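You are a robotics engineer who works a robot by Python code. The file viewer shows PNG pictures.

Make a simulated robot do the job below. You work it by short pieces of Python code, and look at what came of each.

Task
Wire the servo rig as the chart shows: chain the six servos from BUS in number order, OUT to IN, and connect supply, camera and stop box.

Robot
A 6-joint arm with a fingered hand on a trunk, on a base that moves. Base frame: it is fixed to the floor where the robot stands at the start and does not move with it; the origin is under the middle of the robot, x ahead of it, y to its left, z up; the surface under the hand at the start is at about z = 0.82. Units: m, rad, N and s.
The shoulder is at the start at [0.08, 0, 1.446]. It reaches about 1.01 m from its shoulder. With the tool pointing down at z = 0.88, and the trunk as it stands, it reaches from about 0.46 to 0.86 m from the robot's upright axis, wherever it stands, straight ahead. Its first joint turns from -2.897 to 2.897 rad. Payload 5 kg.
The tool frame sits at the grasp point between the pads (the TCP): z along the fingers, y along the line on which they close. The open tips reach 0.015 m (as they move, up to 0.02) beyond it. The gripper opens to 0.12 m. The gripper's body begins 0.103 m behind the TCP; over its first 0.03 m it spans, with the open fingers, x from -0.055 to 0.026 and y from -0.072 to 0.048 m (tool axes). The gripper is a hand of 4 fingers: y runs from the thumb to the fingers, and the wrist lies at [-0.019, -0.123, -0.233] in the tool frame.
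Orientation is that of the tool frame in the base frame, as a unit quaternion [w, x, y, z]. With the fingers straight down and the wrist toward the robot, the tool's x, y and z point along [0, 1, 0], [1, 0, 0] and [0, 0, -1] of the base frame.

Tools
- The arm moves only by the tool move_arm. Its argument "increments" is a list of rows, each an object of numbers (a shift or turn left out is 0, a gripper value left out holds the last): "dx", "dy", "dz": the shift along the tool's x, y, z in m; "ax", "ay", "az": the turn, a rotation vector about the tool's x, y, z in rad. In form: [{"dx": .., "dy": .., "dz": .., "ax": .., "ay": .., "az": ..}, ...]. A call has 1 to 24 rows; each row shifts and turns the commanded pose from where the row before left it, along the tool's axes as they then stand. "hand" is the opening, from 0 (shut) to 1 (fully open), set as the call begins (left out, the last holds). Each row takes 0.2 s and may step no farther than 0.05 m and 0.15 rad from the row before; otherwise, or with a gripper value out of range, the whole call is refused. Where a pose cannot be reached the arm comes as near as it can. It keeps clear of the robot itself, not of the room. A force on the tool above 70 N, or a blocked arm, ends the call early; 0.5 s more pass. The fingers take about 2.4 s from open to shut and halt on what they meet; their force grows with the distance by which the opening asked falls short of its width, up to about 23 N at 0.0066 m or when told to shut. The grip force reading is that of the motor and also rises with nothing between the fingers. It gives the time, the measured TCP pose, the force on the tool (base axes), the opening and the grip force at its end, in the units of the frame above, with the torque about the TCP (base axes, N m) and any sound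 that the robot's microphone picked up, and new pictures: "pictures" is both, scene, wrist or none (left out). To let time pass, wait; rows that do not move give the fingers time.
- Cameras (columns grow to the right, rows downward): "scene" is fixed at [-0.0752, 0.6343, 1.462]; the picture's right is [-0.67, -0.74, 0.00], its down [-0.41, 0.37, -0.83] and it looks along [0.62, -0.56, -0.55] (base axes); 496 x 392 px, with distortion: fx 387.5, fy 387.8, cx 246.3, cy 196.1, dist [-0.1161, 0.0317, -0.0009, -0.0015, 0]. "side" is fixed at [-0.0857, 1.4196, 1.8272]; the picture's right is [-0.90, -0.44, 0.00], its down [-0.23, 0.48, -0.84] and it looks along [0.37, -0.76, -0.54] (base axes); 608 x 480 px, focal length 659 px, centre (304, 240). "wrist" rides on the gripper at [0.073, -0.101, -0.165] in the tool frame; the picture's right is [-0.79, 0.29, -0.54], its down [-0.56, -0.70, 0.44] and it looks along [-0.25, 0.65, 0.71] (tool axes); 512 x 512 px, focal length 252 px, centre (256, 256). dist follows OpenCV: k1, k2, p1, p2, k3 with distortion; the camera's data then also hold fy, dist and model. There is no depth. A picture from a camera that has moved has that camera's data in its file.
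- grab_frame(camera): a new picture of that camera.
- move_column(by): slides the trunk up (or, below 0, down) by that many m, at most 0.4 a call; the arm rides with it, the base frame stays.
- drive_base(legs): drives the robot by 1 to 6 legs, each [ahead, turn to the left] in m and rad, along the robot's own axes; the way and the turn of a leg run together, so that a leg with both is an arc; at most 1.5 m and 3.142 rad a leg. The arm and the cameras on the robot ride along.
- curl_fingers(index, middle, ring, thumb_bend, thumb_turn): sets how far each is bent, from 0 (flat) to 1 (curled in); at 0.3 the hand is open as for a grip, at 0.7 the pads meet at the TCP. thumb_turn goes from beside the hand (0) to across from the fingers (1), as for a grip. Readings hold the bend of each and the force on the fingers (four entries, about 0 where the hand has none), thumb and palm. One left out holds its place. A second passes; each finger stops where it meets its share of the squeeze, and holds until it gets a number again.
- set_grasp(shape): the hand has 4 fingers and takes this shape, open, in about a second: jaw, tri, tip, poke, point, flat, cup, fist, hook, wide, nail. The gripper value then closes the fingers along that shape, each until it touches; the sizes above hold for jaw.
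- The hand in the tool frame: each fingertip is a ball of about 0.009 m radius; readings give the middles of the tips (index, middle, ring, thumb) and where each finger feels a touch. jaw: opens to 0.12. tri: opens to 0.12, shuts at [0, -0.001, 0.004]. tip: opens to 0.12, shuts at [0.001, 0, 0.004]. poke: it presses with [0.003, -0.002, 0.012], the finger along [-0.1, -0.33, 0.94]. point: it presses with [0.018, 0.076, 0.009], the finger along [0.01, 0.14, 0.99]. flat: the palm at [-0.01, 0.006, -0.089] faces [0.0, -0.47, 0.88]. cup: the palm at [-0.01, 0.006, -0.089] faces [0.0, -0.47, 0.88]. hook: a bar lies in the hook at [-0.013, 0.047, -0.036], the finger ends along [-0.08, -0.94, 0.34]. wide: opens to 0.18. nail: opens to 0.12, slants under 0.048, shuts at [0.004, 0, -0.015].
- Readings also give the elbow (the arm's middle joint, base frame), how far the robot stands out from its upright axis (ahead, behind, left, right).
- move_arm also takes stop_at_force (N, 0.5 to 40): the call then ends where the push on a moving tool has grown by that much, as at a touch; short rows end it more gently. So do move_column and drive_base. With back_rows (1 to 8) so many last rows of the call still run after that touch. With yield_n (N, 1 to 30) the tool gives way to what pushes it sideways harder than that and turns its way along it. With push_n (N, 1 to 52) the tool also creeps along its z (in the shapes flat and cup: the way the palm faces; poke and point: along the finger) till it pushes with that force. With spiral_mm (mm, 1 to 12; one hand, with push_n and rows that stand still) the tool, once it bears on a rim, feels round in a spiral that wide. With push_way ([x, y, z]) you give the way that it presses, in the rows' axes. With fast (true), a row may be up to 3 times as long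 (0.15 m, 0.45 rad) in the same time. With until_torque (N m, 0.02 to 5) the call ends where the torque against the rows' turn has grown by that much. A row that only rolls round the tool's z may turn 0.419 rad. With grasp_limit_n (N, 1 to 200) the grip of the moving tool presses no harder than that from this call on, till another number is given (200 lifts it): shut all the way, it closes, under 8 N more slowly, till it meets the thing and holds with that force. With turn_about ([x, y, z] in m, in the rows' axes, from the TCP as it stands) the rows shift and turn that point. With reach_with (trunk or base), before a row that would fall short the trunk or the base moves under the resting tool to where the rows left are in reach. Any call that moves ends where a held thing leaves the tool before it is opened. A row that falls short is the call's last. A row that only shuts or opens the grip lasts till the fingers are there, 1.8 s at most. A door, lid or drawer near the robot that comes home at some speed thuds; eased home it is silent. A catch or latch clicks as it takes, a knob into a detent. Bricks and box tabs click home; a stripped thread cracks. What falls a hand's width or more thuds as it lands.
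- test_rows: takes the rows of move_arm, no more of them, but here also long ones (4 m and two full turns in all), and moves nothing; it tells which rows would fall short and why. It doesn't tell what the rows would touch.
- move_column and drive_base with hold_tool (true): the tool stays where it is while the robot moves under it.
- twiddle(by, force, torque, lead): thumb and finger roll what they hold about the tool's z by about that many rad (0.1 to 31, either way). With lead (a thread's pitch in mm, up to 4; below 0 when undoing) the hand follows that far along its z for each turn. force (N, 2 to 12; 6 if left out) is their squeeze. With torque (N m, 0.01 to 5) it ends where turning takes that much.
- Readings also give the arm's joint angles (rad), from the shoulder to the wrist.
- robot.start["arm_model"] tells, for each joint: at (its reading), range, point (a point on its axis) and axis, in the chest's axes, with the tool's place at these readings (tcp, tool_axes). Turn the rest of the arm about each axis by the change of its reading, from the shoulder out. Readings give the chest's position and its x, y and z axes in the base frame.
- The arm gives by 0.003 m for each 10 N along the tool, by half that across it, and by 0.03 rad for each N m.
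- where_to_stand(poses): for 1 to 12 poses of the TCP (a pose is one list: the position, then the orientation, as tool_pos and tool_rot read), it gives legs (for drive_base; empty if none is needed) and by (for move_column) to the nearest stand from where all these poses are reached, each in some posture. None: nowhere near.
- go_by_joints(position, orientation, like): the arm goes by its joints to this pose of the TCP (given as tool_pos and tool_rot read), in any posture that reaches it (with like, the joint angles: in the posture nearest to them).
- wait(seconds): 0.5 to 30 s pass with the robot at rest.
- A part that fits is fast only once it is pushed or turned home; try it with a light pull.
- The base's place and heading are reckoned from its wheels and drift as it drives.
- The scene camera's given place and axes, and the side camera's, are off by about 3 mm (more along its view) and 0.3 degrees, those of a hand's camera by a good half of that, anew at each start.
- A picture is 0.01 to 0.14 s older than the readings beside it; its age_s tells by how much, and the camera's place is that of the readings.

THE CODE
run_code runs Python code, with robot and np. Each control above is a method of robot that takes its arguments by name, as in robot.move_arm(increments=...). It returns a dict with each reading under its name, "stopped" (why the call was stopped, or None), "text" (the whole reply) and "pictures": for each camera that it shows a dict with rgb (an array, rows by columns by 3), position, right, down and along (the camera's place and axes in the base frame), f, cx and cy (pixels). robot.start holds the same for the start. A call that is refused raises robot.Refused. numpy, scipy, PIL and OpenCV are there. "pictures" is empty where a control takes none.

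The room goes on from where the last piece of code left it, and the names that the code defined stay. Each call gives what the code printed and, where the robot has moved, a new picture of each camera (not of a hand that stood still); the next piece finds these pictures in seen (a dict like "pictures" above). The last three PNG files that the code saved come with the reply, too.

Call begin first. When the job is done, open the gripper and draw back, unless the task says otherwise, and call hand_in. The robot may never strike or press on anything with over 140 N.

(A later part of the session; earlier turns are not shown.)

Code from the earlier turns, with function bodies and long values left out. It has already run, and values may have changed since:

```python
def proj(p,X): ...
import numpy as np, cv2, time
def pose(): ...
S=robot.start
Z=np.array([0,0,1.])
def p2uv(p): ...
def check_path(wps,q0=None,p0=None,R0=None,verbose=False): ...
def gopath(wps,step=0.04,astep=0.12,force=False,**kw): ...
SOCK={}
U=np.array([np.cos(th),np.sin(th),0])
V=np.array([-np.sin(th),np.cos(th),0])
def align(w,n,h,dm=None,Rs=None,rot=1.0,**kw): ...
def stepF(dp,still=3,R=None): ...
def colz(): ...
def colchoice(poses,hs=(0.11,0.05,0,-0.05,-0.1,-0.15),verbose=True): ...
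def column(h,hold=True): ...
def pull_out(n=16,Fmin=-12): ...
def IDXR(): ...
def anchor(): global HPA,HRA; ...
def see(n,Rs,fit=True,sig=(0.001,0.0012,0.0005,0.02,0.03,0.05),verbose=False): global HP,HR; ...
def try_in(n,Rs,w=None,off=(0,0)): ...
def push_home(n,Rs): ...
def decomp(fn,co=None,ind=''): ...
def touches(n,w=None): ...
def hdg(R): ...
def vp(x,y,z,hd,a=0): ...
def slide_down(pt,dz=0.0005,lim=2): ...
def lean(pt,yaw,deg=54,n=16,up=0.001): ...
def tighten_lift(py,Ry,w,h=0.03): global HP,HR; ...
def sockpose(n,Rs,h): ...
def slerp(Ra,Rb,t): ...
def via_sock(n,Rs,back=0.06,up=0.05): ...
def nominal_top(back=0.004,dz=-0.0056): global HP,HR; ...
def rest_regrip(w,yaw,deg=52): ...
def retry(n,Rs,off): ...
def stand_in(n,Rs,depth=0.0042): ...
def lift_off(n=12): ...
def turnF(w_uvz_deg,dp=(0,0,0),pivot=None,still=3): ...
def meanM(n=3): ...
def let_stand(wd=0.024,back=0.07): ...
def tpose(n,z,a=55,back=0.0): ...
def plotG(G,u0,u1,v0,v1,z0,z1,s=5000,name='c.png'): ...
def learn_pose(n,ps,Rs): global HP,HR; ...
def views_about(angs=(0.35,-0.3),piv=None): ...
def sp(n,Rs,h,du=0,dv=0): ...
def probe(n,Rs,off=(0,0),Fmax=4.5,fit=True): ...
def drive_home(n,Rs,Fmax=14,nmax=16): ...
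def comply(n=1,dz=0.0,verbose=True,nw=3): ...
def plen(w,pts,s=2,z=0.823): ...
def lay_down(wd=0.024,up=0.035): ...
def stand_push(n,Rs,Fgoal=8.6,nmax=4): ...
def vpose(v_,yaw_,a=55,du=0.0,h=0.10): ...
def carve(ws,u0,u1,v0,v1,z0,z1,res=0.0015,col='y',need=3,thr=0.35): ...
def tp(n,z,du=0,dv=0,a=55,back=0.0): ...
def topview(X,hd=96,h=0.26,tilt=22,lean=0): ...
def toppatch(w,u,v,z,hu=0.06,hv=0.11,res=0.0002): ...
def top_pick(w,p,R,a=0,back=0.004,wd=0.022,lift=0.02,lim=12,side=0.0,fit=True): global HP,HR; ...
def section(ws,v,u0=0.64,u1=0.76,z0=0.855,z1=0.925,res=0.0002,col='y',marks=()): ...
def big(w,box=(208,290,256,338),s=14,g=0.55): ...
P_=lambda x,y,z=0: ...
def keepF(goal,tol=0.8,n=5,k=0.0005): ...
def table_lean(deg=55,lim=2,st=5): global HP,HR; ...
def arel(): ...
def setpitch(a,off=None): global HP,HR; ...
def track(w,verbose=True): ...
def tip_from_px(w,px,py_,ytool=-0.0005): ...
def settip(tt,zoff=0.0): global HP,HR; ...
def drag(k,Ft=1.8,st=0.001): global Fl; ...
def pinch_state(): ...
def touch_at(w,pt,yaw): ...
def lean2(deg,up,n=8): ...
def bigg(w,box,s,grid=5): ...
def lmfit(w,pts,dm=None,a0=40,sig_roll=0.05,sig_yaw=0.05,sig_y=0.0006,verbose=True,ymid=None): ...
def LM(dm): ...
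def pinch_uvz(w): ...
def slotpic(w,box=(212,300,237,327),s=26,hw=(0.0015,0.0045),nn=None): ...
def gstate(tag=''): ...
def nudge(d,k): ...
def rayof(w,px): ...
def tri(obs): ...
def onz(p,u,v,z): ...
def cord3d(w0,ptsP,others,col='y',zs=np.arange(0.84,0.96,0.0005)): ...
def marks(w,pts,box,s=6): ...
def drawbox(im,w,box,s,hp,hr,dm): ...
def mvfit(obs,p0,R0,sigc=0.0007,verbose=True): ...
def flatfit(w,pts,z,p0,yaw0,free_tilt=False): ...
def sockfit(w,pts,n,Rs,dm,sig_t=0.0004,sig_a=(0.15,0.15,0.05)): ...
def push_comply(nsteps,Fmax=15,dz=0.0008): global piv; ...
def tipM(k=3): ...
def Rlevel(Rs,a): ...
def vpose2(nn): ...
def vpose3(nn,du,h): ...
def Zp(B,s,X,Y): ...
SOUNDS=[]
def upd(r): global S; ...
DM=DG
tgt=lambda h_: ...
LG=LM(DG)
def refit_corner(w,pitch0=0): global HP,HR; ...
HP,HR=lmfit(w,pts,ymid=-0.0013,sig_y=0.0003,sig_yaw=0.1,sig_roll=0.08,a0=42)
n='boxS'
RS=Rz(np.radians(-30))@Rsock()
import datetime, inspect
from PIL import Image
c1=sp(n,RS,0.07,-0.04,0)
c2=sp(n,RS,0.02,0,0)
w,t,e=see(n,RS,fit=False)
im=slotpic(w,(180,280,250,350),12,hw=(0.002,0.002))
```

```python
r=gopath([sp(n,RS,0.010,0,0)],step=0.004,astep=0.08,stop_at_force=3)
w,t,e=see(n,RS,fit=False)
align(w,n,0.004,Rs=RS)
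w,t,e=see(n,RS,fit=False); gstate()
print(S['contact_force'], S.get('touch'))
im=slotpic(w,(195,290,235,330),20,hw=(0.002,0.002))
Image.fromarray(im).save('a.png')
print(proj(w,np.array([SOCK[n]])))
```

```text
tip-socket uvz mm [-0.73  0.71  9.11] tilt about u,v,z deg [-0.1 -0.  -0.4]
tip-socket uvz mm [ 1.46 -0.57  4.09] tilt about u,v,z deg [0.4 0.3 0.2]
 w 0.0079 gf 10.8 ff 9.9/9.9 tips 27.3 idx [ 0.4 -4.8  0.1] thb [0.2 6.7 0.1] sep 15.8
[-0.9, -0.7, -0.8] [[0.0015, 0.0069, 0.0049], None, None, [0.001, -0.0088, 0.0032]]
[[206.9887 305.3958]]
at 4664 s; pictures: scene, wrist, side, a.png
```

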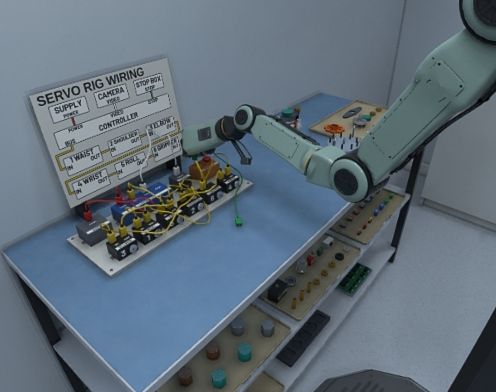

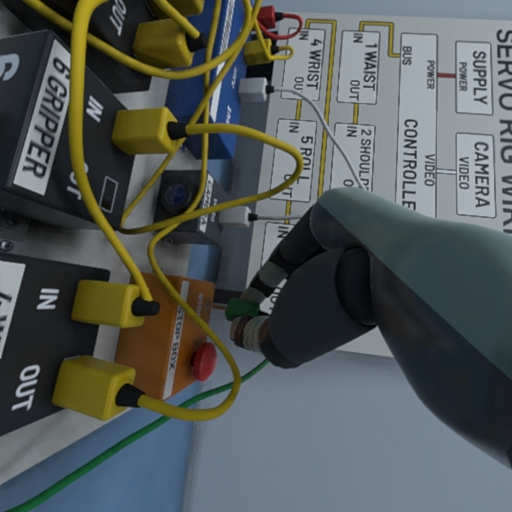

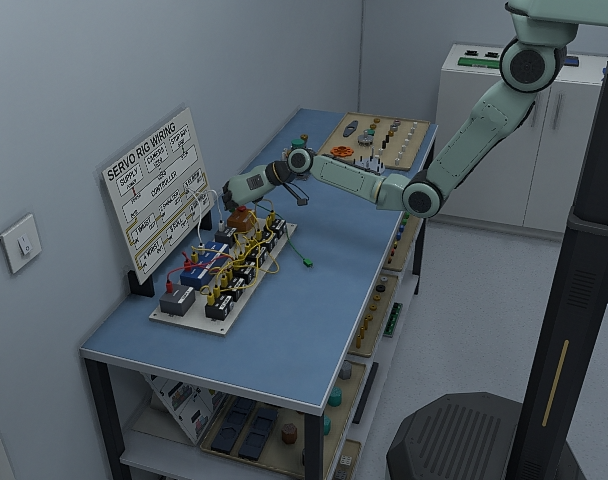

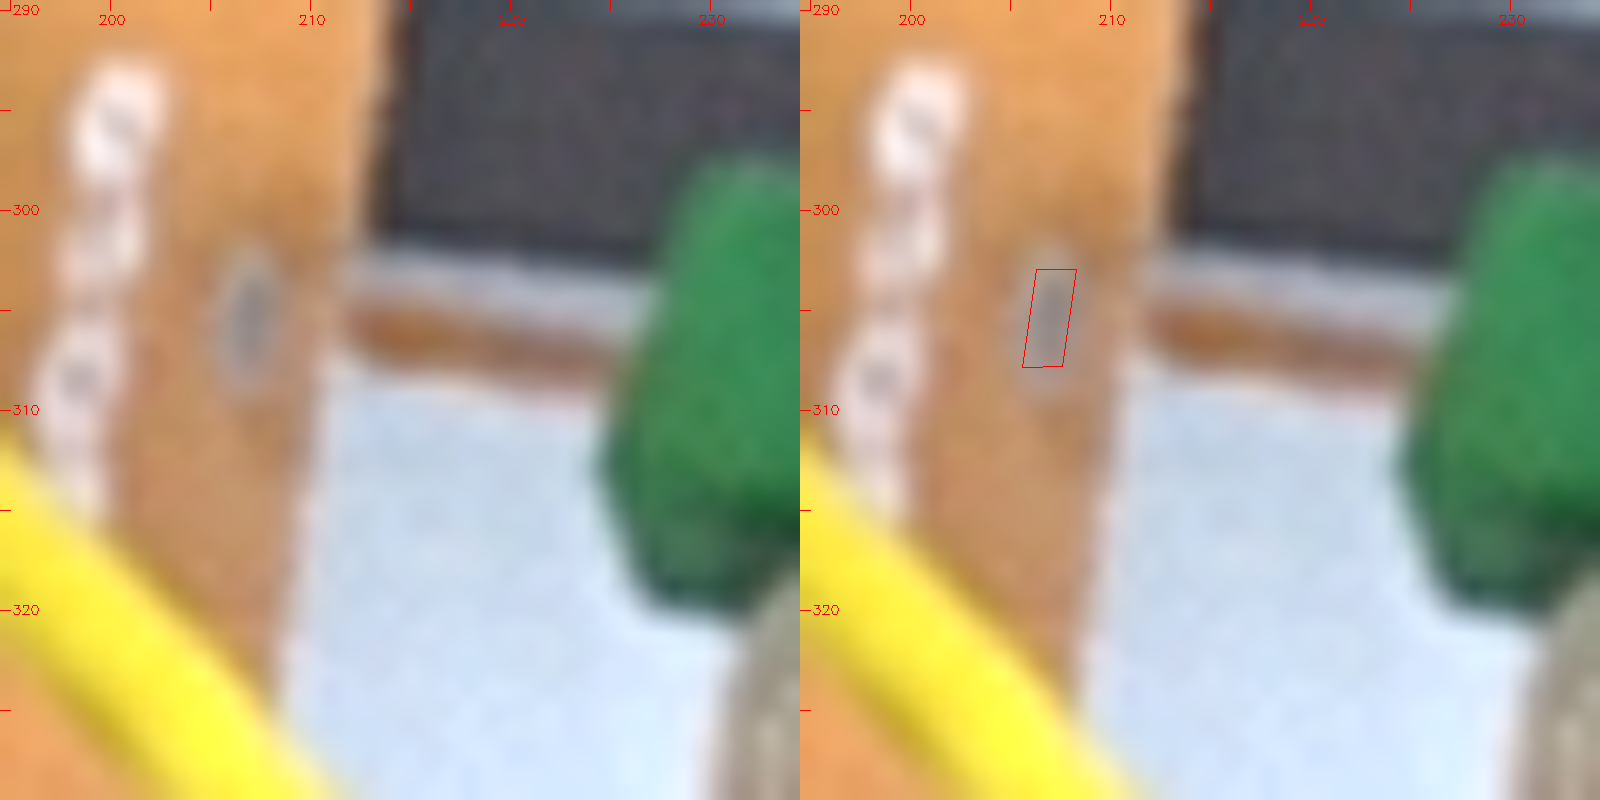

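```python
box=(200,288,270,330); s=20
im=bigg(w,box,s); im=drawbox(im,w,box,s,HP,HR,DM) if True else im
Image.fromarray(im).save('a.png')
print(LG.keys() if hasattr(LG,'keys') else LG); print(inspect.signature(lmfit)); decomp(lmfit)
```

```text
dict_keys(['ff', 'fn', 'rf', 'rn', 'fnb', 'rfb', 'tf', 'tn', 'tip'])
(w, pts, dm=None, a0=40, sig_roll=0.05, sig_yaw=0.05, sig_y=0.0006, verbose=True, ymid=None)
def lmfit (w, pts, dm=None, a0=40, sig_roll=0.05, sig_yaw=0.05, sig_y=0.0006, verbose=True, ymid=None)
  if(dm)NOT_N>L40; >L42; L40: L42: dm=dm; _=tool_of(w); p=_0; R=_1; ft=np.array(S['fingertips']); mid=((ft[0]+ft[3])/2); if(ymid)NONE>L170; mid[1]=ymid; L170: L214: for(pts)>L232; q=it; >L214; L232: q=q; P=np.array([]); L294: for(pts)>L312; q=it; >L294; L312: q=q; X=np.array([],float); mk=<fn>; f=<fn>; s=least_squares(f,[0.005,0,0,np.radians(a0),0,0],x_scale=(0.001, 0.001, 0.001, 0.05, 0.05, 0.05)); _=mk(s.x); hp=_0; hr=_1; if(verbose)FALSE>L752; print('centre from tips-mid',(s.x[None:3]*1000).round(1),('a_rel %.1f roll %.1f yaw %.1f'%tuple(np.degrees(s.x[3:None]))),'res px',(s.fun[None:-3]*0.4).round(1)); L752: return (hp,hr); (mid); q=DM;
at 4664 s; pictures: a.png
```

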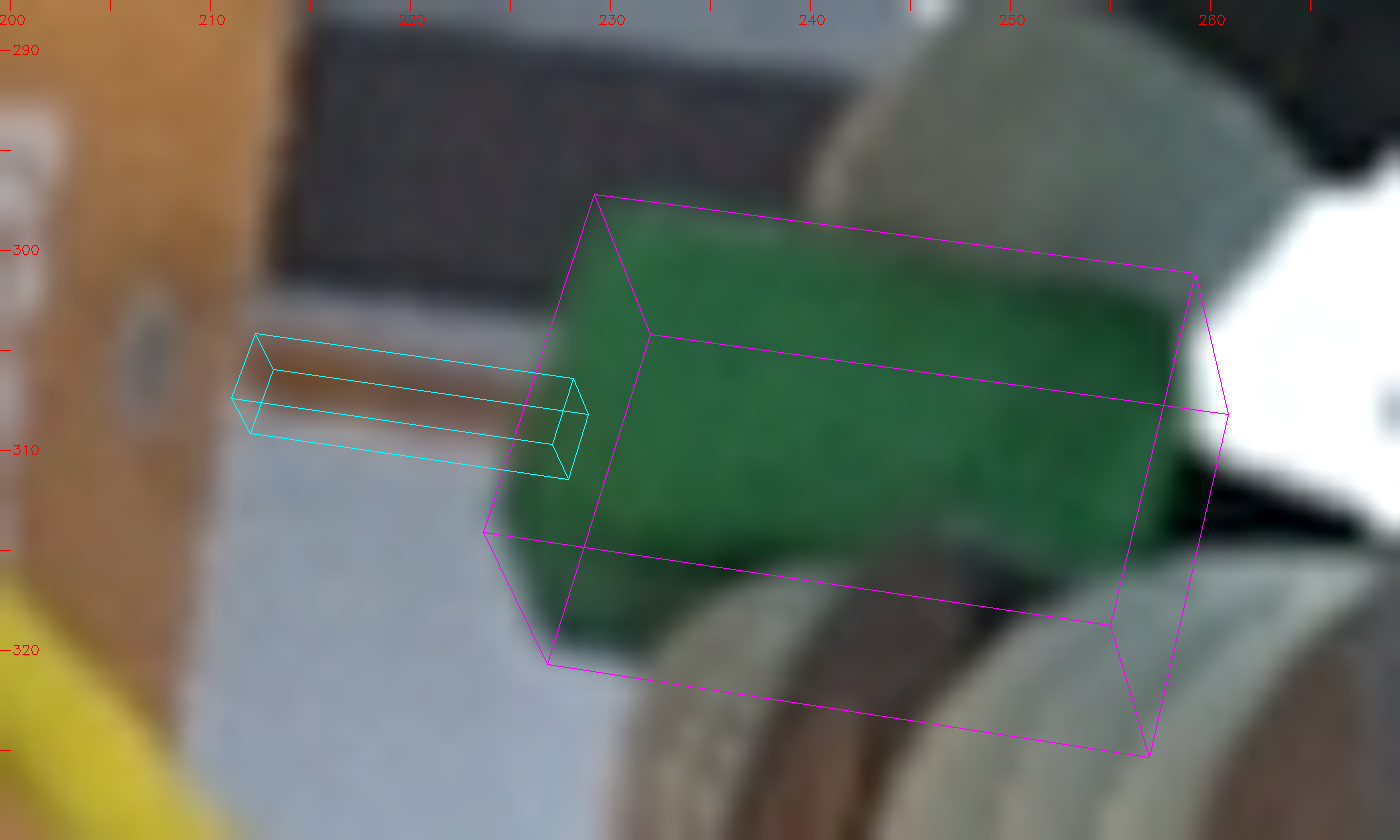

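```python
w,t,e=see(n,RS,fit=False)
align(w,n,0.0015,Rs=RS)
w,t,e=see(n,RS,fit=False)
F0=tipM(2)[0] if False else stepF([0,0,0])
print('F0',F0.round(1))
Image.fromarray(slotpic(w,(200,295,228,318),28,hw=(0.002,0.002))).save('a.png')
```

```text
tip-socket uvz mm [ 1.36 -0.52  4.07] tilt about u,v,z deg [0.4 0.3 0.2]
tip-socket uvz mm [-1.52 -0.21  1.47] tilt about u,v,z deg [-0.1 -0.1  0.1]
F0 [ 0.1 -0.1  0. ]
at 4666 s; pictures: scene, wrist, side, a.png
```

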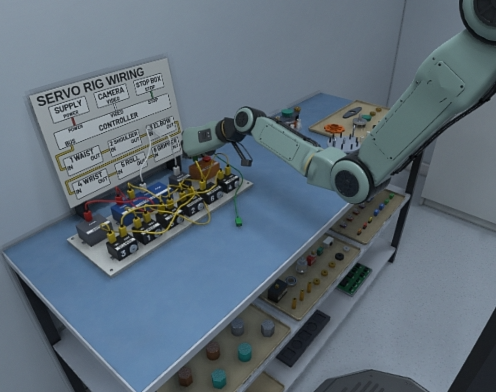

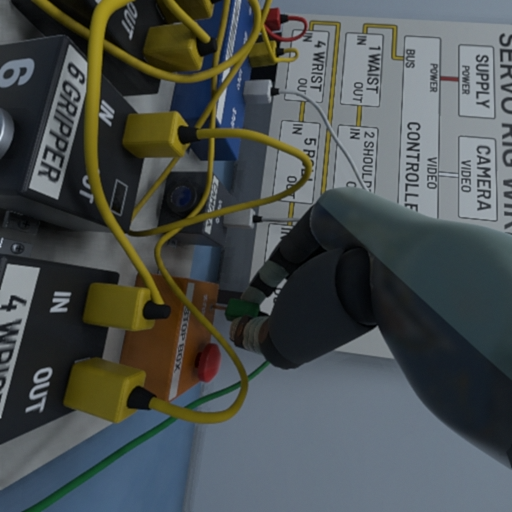

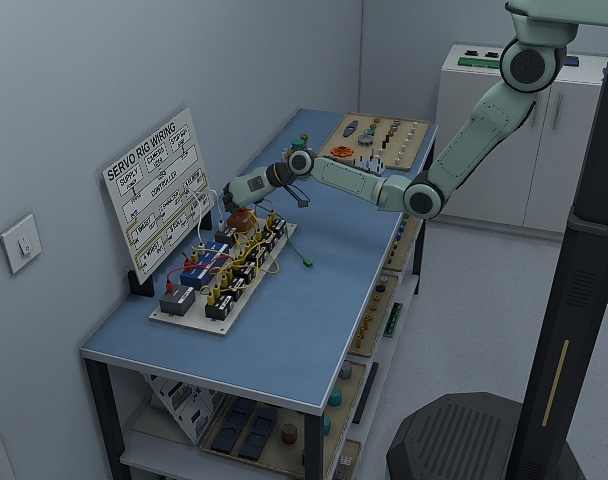

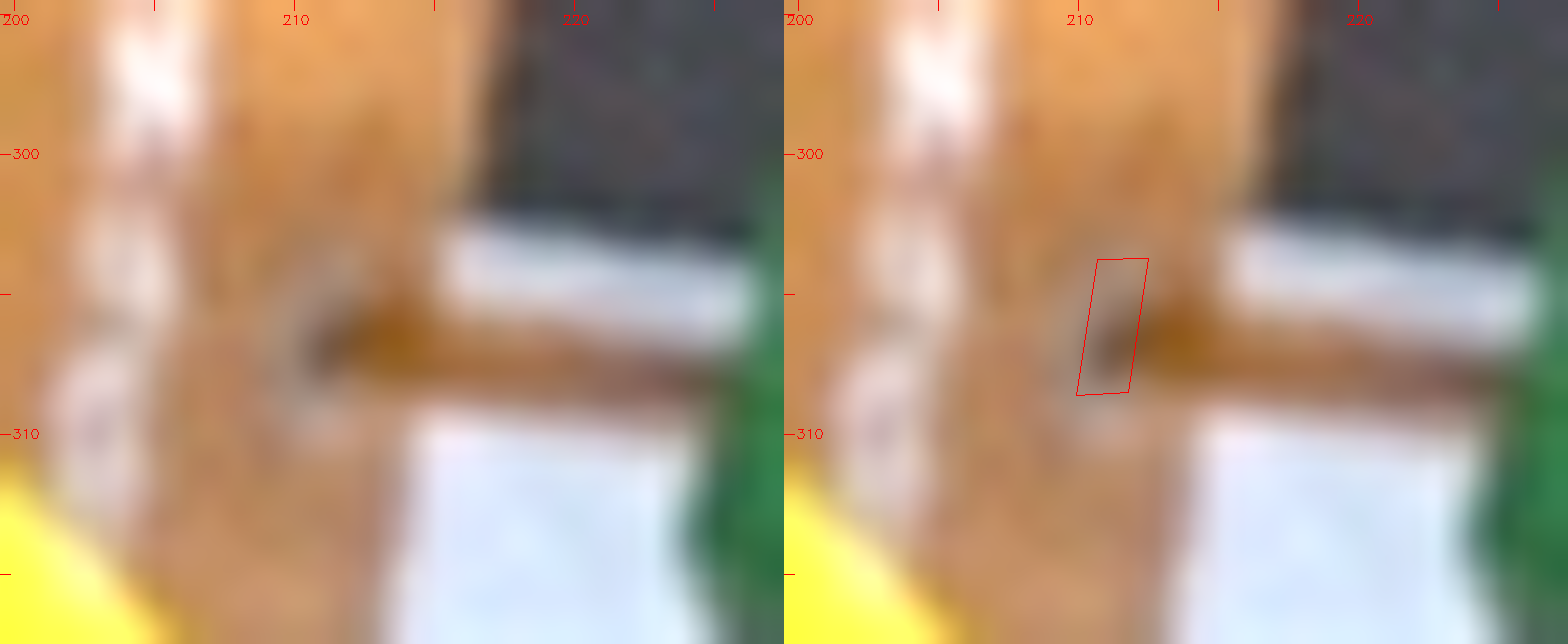

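```python
def tipoff():
    w,t,e=see(n,RS,fit=False); return w,t
w,t=tipoff(); print(t)
F=stepF(U*0.0012+V*0.0001); print(F.round(1))
w,t=tipoff()
```

```text
tip-socket uvz mm [-1.51 -0.24  1.46] tilt about u,v,z deg [-0.1 -0.   0.1]
[-0.0015 -0.0004  0.0015]
[ 0.  -0.1 -0.5]
tip-socket uvz mm [0.24 0.82 1.19] tilt about u,v,z deg [-0.1 -0.1  0.2]
at 4668 s; pictures: scene, wrist, side
```

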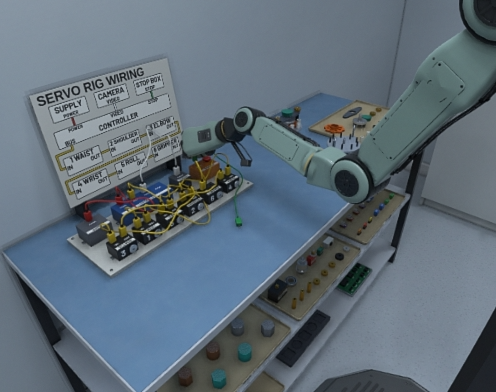

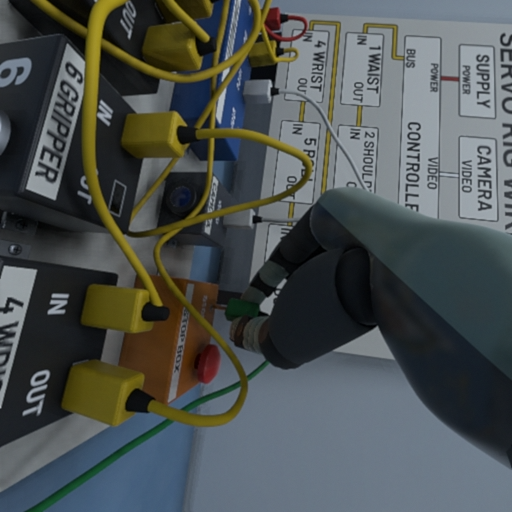

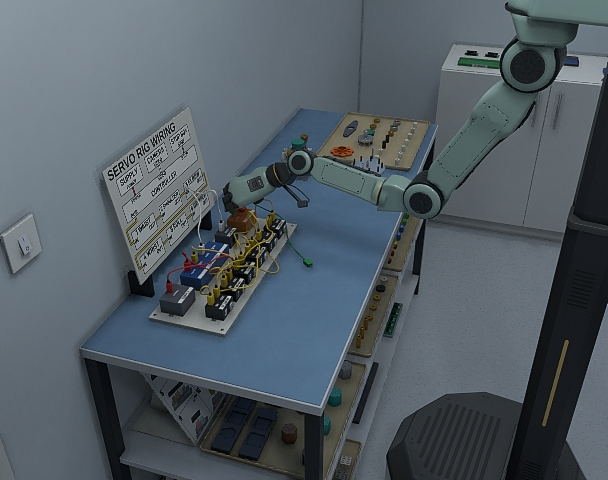

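```python
def tipoff():
    w,t,e=see(n,RS,fit=False); return w,p2uv(t)
w,t=tipoff()
for i in range(7):
    F=stepF(-U*np.clip(t[0]*0.6,-0.0006,0.0006)-V*np.clip(t[1]*0.6,-0.0006,0.0006)-Z*0.0007)
    print(F.round(1),end=' ')
    w,t=tipoff()
    if F[2]>1.2: break
Image.fromarray(slotpic(w,(200,295,228,318),28,hw=(0.002,0.002))).save('a.png')
```

```text
tip-socket uvz mm [0.23 0.83 1.16] tilt about u,v,z deg [-0.1 -0.1  0.2]
[ 0.1 -0.5 -0.4] tip-socket uvz mm [-0.44 -1.09  0.12] tilt about u,v,z deg [-0.1 -0.   0.2]
[ 0.1 -0.2 -0.4] tip-socket uvz mm [-1.14 -0.22  0.15] tilt about u,v,z deg [-0.1 -0.   0.1]
[-0.2 -0.1  1.3] tip-socket uvz mm [-0.17  0.75 -0.67] tilt about u,v,z deg [-0.2  0.   0.2]
at 4673 s; pictures: scene, wrist, side, a.png
```

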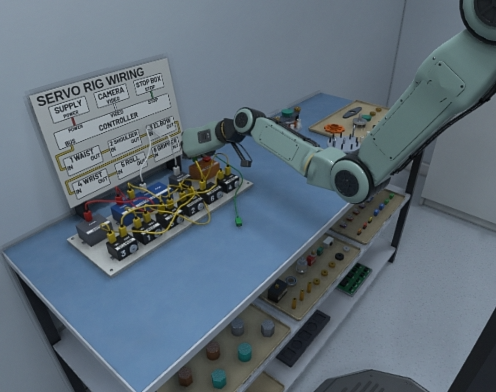

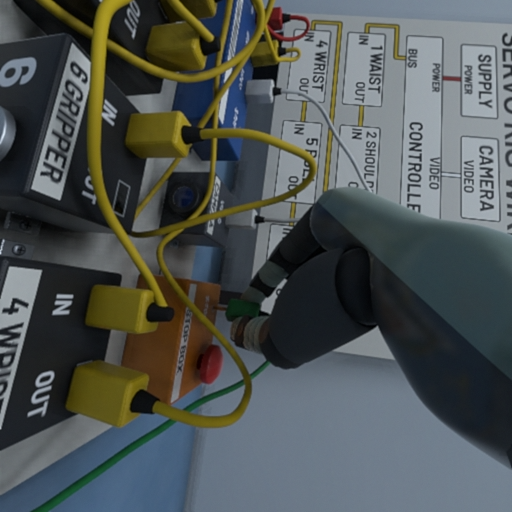

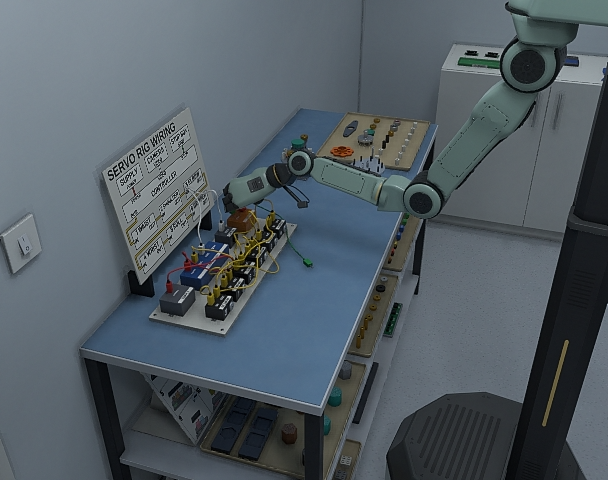

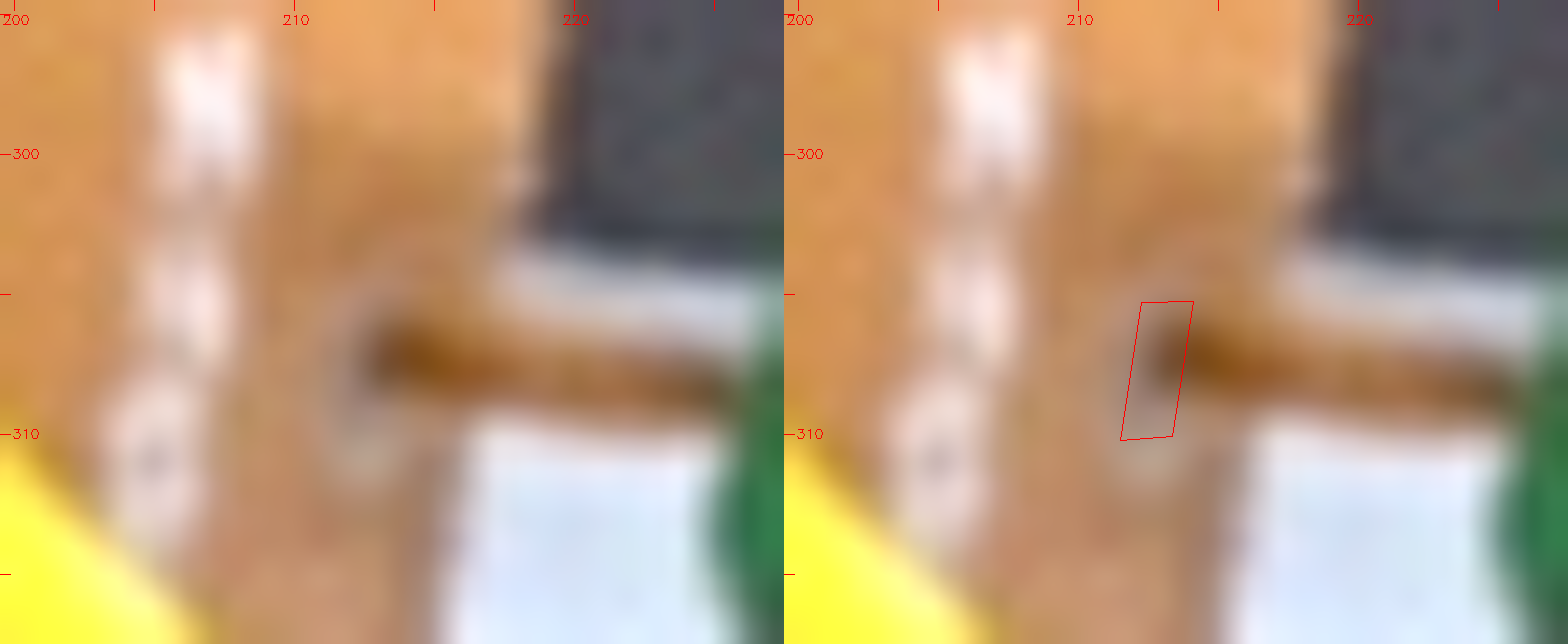

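```python
for i in range(3):
    F=stepF(-V*0.0004-Z*0.0002)
    print(F.round(1),end=' ')
    w,t=tipoff()
    if F[2]<0.5: break
Image.fromarray(slotpic(w,(200,295,228,318),28,hw=(0.002,0.002))).save('a.png')
```

```text
[-0.1 -0.6  0.7] tip-socket uvz mm [ 0.07 -0.08 -0.95] tilt about u,v,z deg [-0.2 -0.1  0.1]
[-0.5 -0.2  0.6] tip-socket uvz mm [ 0.06 -1.46 -1.55] tilt about u,v,z deg [-0.2 -0.1  0.2]
[-0.6 -0.6  1. ] tip-socket uvz mm [ 0.07 -1.38 -1.57] tilt about u,v,z deg [-0.2 -0.1  0.2]
at 4677 s; pictures: scene, wrist, side, a.png
```

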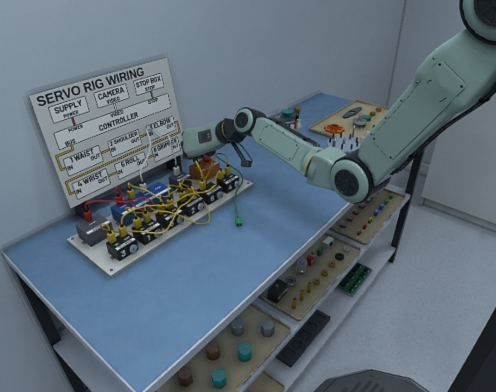

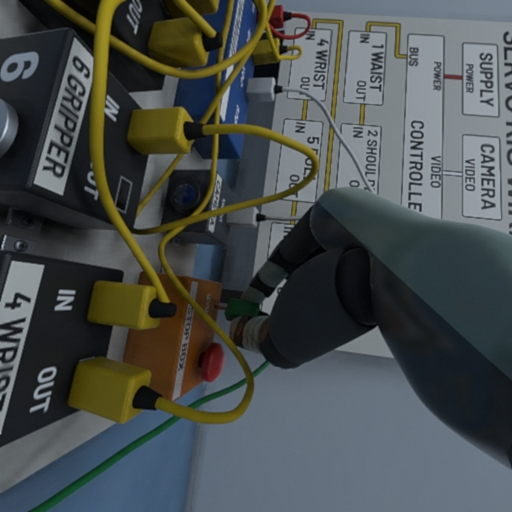

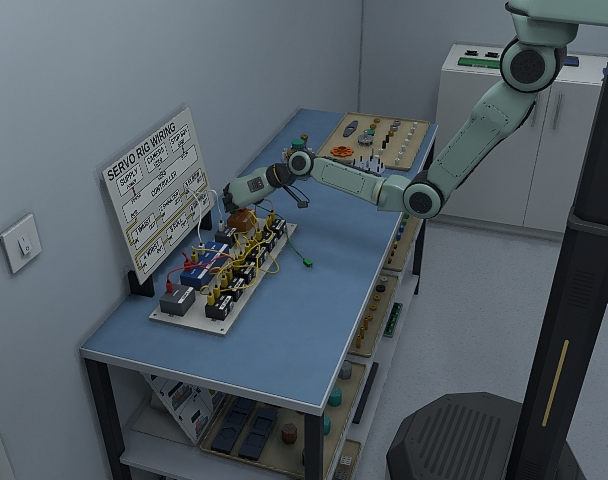

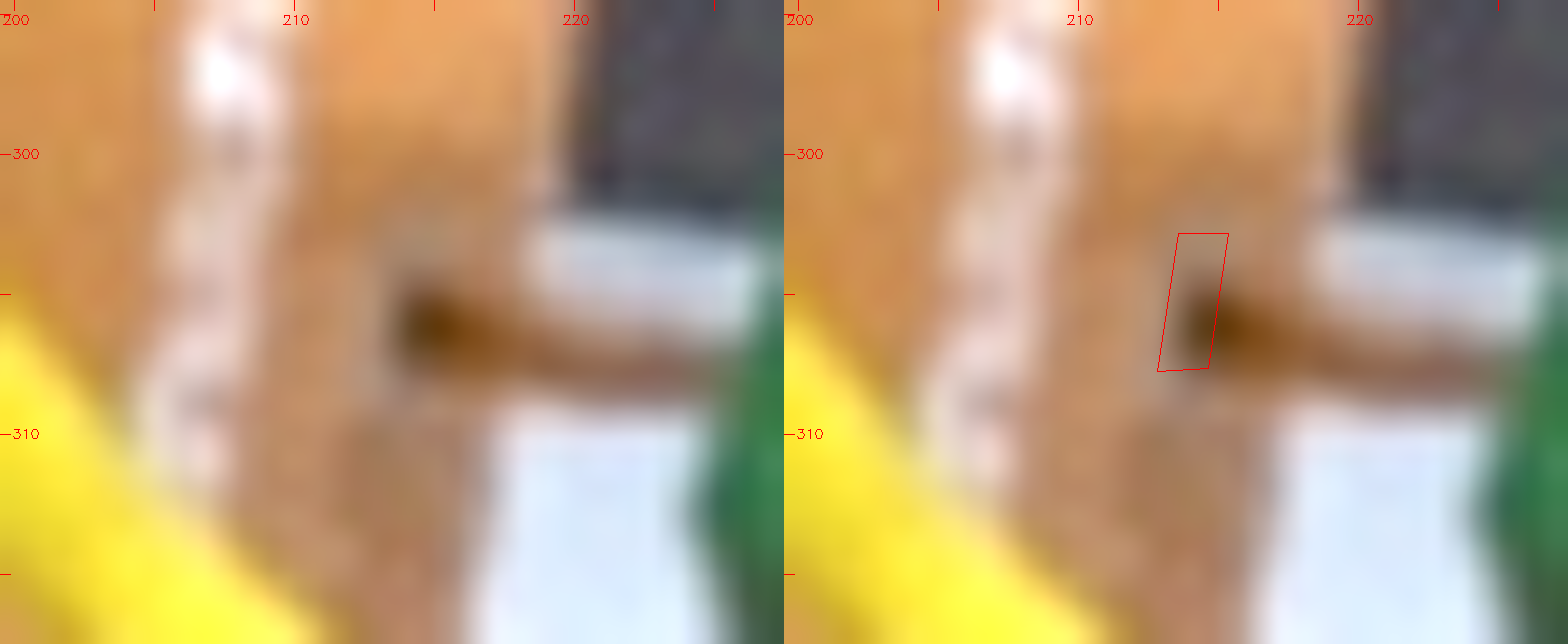

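```python
for i in range(5):
    dp=U*np.clip(F[0]*0.0005,-0.0005,0.0005)+V*(0.0002 if i<2 else np.clip((F[1]+0.3)*0.0004,-0.0004,0.0004))-Z*0.0007
    F=stepF(dp)
    print(F.round(1),end=' ')
    w,t=tipoff()
    if F[2]>3: break
gstate()
Image.fromarray(bigg(w,(200,288,270,330),20)).save('a.png')
```

```text
[-0.6 -0.5  1.2] tip-socket uvz mm [-0.91 -1.49 -2.28] tilt about u,v,z deg [-0.1 -0.1  0.1]
[-0.3 -0.5  1.7] tip-socket uvz mm [-0.52  0.12 -3.18] tilt about u,v,z deg [-0.1 -0.1  0.1]
[-0.2 -0.4  2. ] tip-socket uvz mm [-0.76  0.09 -3.59] tilt about u,v,z deg [-0.1 -0.1  0.1]
[-0.4 -0.4  3. ] tip-socket uvz mm [-0.56  0.48 -4.18] tilt about u,v,z deg [-0.2 -0.1  0.2]
 w 0.0084 gf 11.3 ff 10.1/10.2 tips 28.6 idx [ 0.4 -5.5 -0.2] thb [1.5 6.7 1. ] sep 16.3
at 4682 s; pictures: scene, wrist, side, a.png
```

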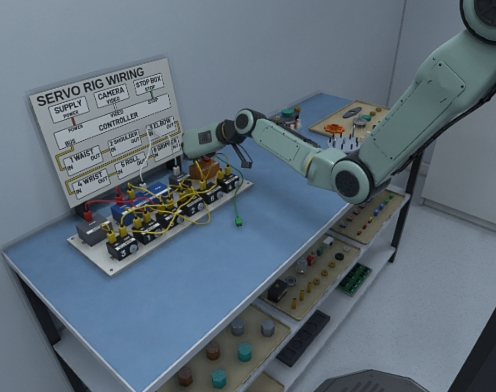

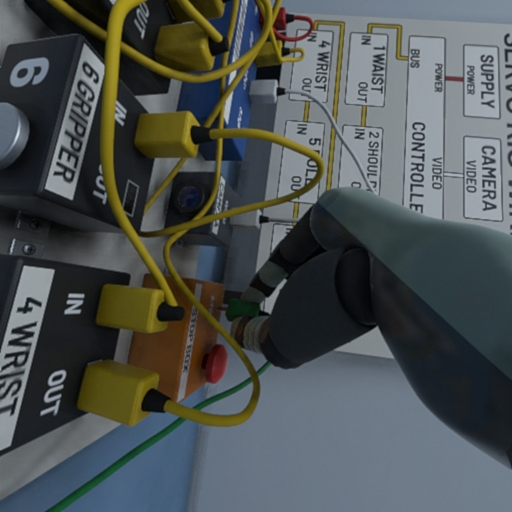

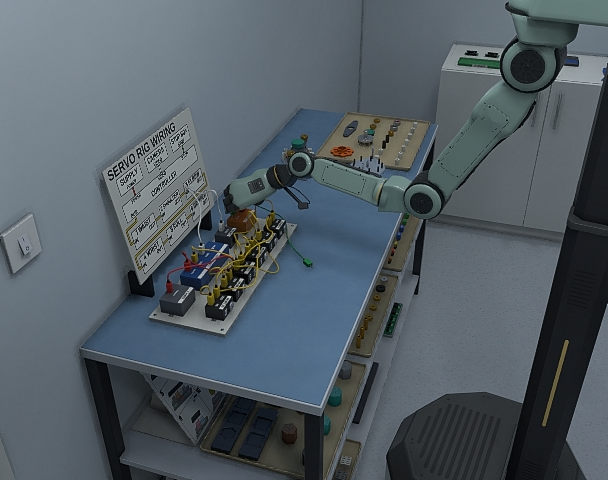

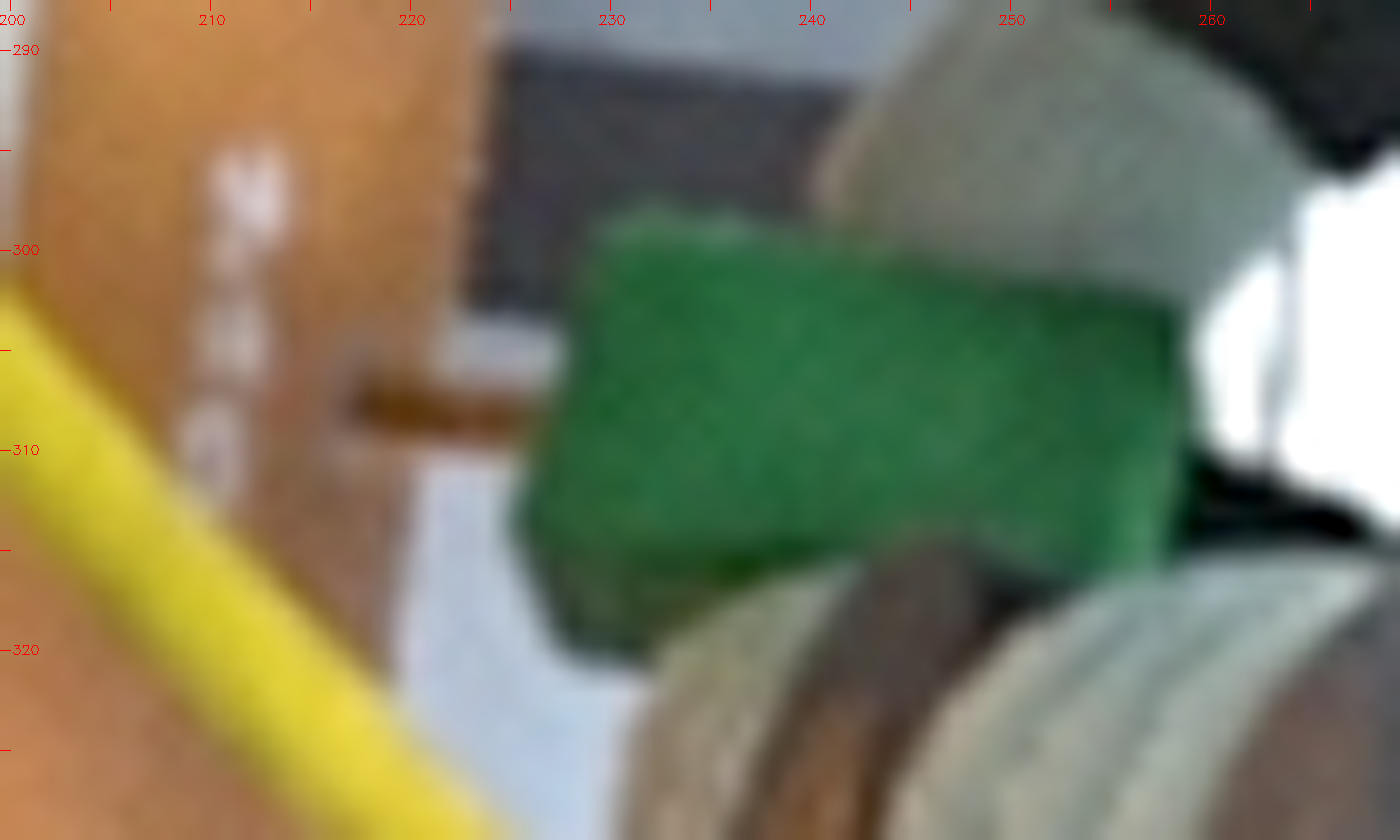

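```python
p,R=pose(); piv=R.T@(SOCK[n]-Z*0.003-p)
print(tipM())
ev=push_comply(6,8,0.0008)
w,t=tipoff(); gstate(); print(S['touch'])
Image.fromarray(bigg(w,(200,288,270,330),20)).save('a.png')
```

```text
(array([-0.0272, -0.4604,  3.    ]), array([ 0.0024, -0.0005, -0.0054]))
[ 0.  -0.  -0.5] [ 0.1 -0.1  3. ] [ 0.015  0.01  -0.007] z 99.6 ff 10.1 []
[ 0.  0. -0.] [-1.  -0.8  1.7] [ 0.01  -0.043 -0.009] z 0.4 ff 9.6 []
[ 0.  -1.4 -0. ] [-0.4 -0.3  2.7] [-0.008  0.002  0.005] z 99.2 ff 10.2 []
[-0.  0.  0.] [-0.4 -0.2  2.7] [0.012 0.001 0.009] z 99.3 ff 10.0 []
[0. 0. 0.] [-0.2 -0.1  3.8] [-0.01   0.014  0.011] z 98.7 ff 10.2 []
[-0.  0.  0.] [-0.  -0.2  3.3] [-0.004  0.016  0.004] z 98.6 ff 10.3 []
no rigfix
tip-socket uvz mm [-0.62 -0.64 -7.18] tilt about u,v,z deg [-0.3 -1.5 -0.4]
 w 0.0084 gf 11.3 ff 10.2/10.5 tips 28.1 idx [-0.1 -5.  -1.1] thb [0.1 6.4 1.5] sep 16.5
[[0.0015, 0.0074, 0.0047], None, None, [0.0007, -0.0091, 0.0044]]
at 4701 s; pictures: scene, wrist, side, a.png
```

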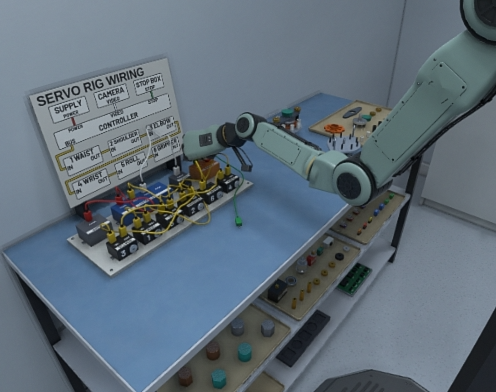

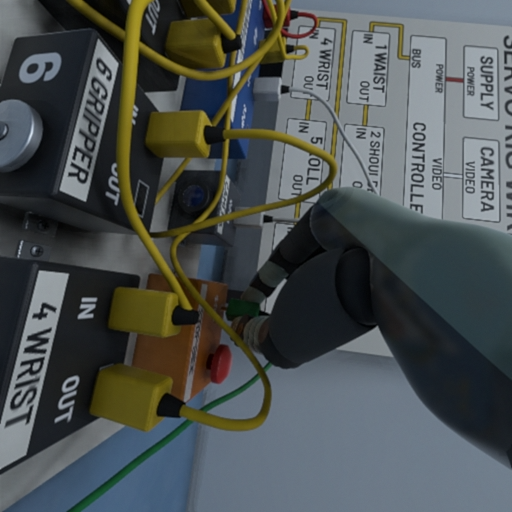

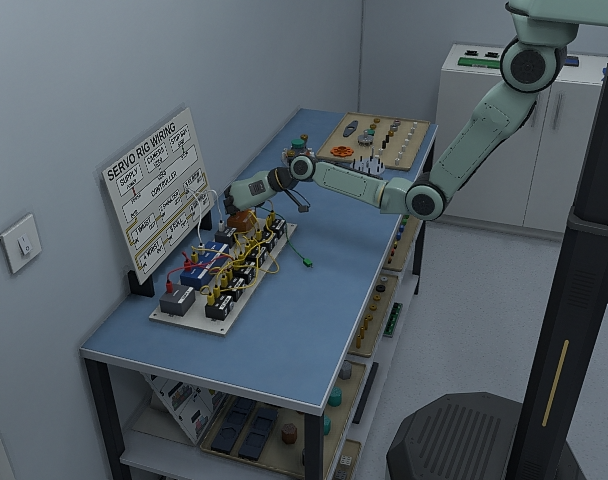

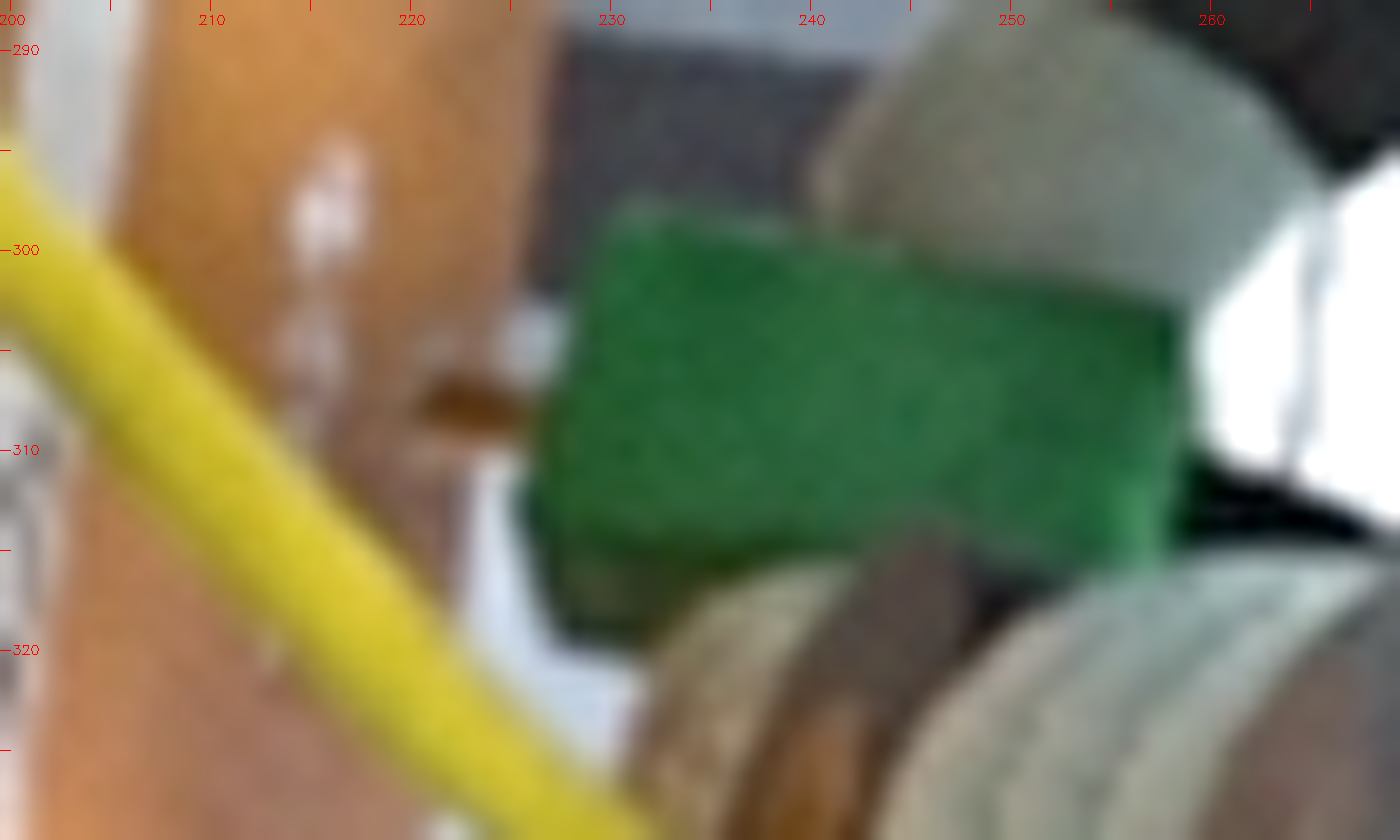

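```python
def thumbpos():
    p,R=pose(); ft=np.array(S['fingertips']); return (p2uv(p+R@ft[3])*1000).round(1),(p2uv(p+R@ft[0])*1000).round(1)
print(thumbpos())
ev=push_comply(6,8,0.0008)
w,t=tipoff(); gstate(); print(S['touch'],thumbpos())
Image.fromarray(bigg(w,(190,280,290,390),9)).save('a.png')
```

```text
(array([806.5, -87.3, 895.1]), array([823.9, -65.2, 894.6]))
[-0.   0.1  0. ] [-0.3  0.1  4.3] [ 0.001  0.015 -0.016] z 98.4 ff 10.3 []
[ 0.   0.  -0.3] [-0.2  0.1  5.5] [ 0.001 -0.001  0.004] z 98.1 ff 10.6 []
[ 0. -0.  0.] [-1.3  0.3  7. ] [ 0.004  0.003 -0.004] z 96.8 ff 10.6 []
[ 0.  0. -0.] [-0.4 -0.2  7.3] [0.006 0.003 0.005] z 96.5 ff 10.5 []
[0. 0. 0.] [-0.5 -0.2  8.2] [ 0.005  0.019 -0.001] z 95.8 ff 10.6 []
[ 0.   0.2 -0. ] [-1.  -0.9  7.6] [ 0.022  0.017 -0.004] z 95.8 ff 10.0 []
no rigfix
tip-socket uvz mm [-0.04 -0.18 -9.72] tilt about u,v,z deg [-0.4 -1.9 -1. ]
 w 0.0091 gf 11.0 ff 10.0/11.1 tips 28.1 idx [ 0.4 -4.7 -1.3] thb [-0.6  6.6  1. ] sep 16.8
[[0.002, 0.0077, 0.0045], None, None, [0.0004, -0.009, 0.0043]] (array([806.9, -86.5, 891.8]), array([824.5, -64.5, 891.8]))
at 4717 s; pictures: scene, wrist, side, a.png
```

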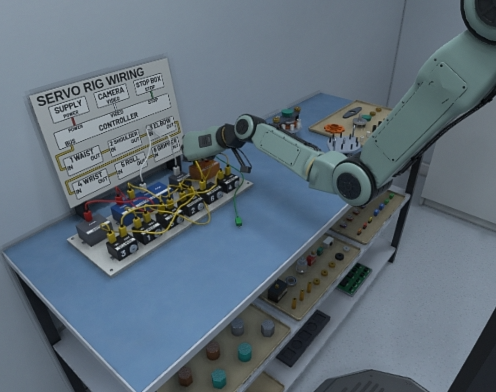

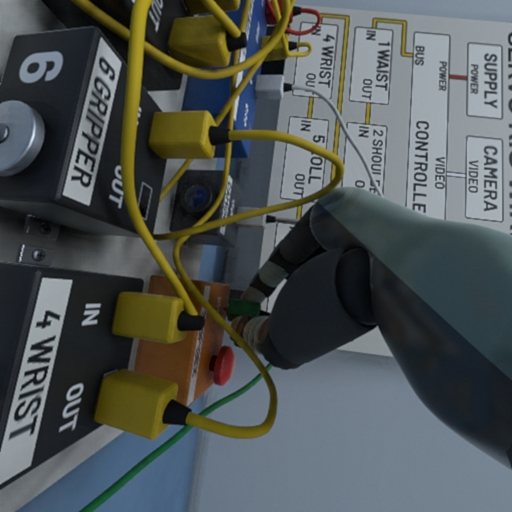

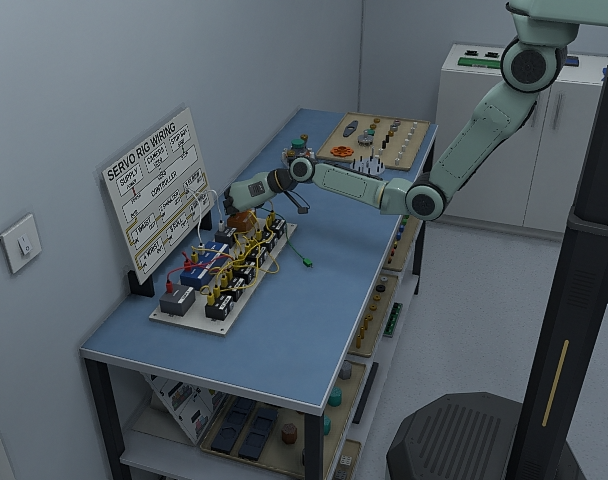

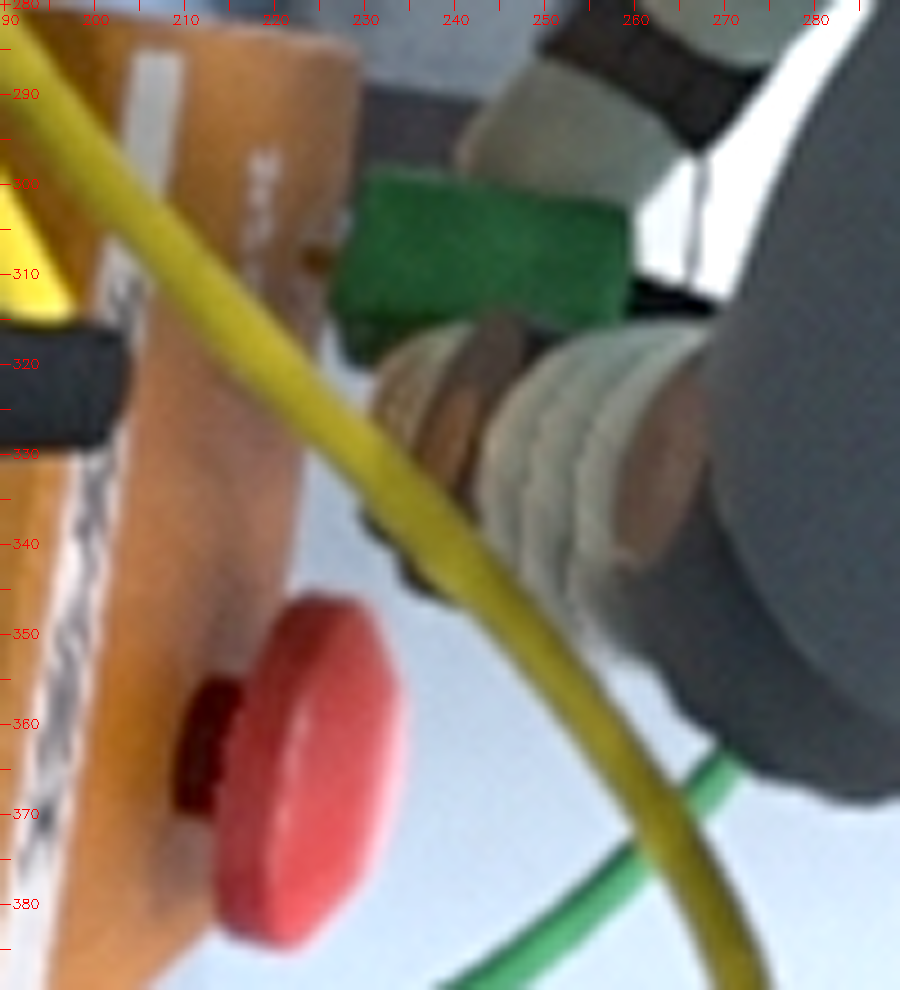

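```python
ev=push_comply(7,13,0.0008)
w,t=tipoff(); gstate(); print(S['touch'],thumbpos(),SOUNDS[-2:])
Image.fromarray(bigg(w,(190,280,290,390),9)).save('a.png')
```

```text
[ 0.  0. -0.] [-0.6 -0.6  8.7] [ 0.02   0.015 -0.006] z 95.5 ff 10.3 []
  [SOUND] heard: snap
['heard: snap']
[ 0.2  0.  -0. ] [-0.6  0.7  6. ] [ 0.002 -0.037 -0.001] z 92.9 ff 11.1 []
[ 0.  -1.1 -0. ] [0.5 0.6 5.6] [ 0.011  0.018 -0.017] z 91.7 ff 10.9 []
[ 0.   0.2 -0.3] [-0.2  0.8  6.2] [ 0.005 -0.026 -0.013] z 91.5 ff 10.9 []
[ 0.  -0.5 -0.1] [0.8 0.9 6.4] [0.003 0.014 0.001] z 91.2 ff 11.2 []
[0. 0. 0.] [-0.4  0.8  6.9] [0.004 0.01  0.007] z 90.4 ff 11.2 []
[0. 0. 0.] [0.  0.4 7.1] [0.024 0.005 0.008] z 89.9 ff 11.1 []
no rigfix
tip-socket uvz mm [  0.03   0.59 -16.07] tilt about u,v,z deg [ 0.1 -3.1 -1.4]
 w 0.0087 gf 11.5 ff 11.0/10.8 tips 28.7 idx [-0.9 -6.7 -0.6] thb [1.7 7.4 0.5] sep 14.3
[[0.0014, 0.0063, 0.0046], None, None, [-0.0007, -0.0078, 0.0036]] (array([808. , -88.1, 888.4]), array([823.7, -64.2, 886.1])) [(4722.2, 'heard: snap')]
at 4736 s; pictures: scene, wrist, side, a.png
```

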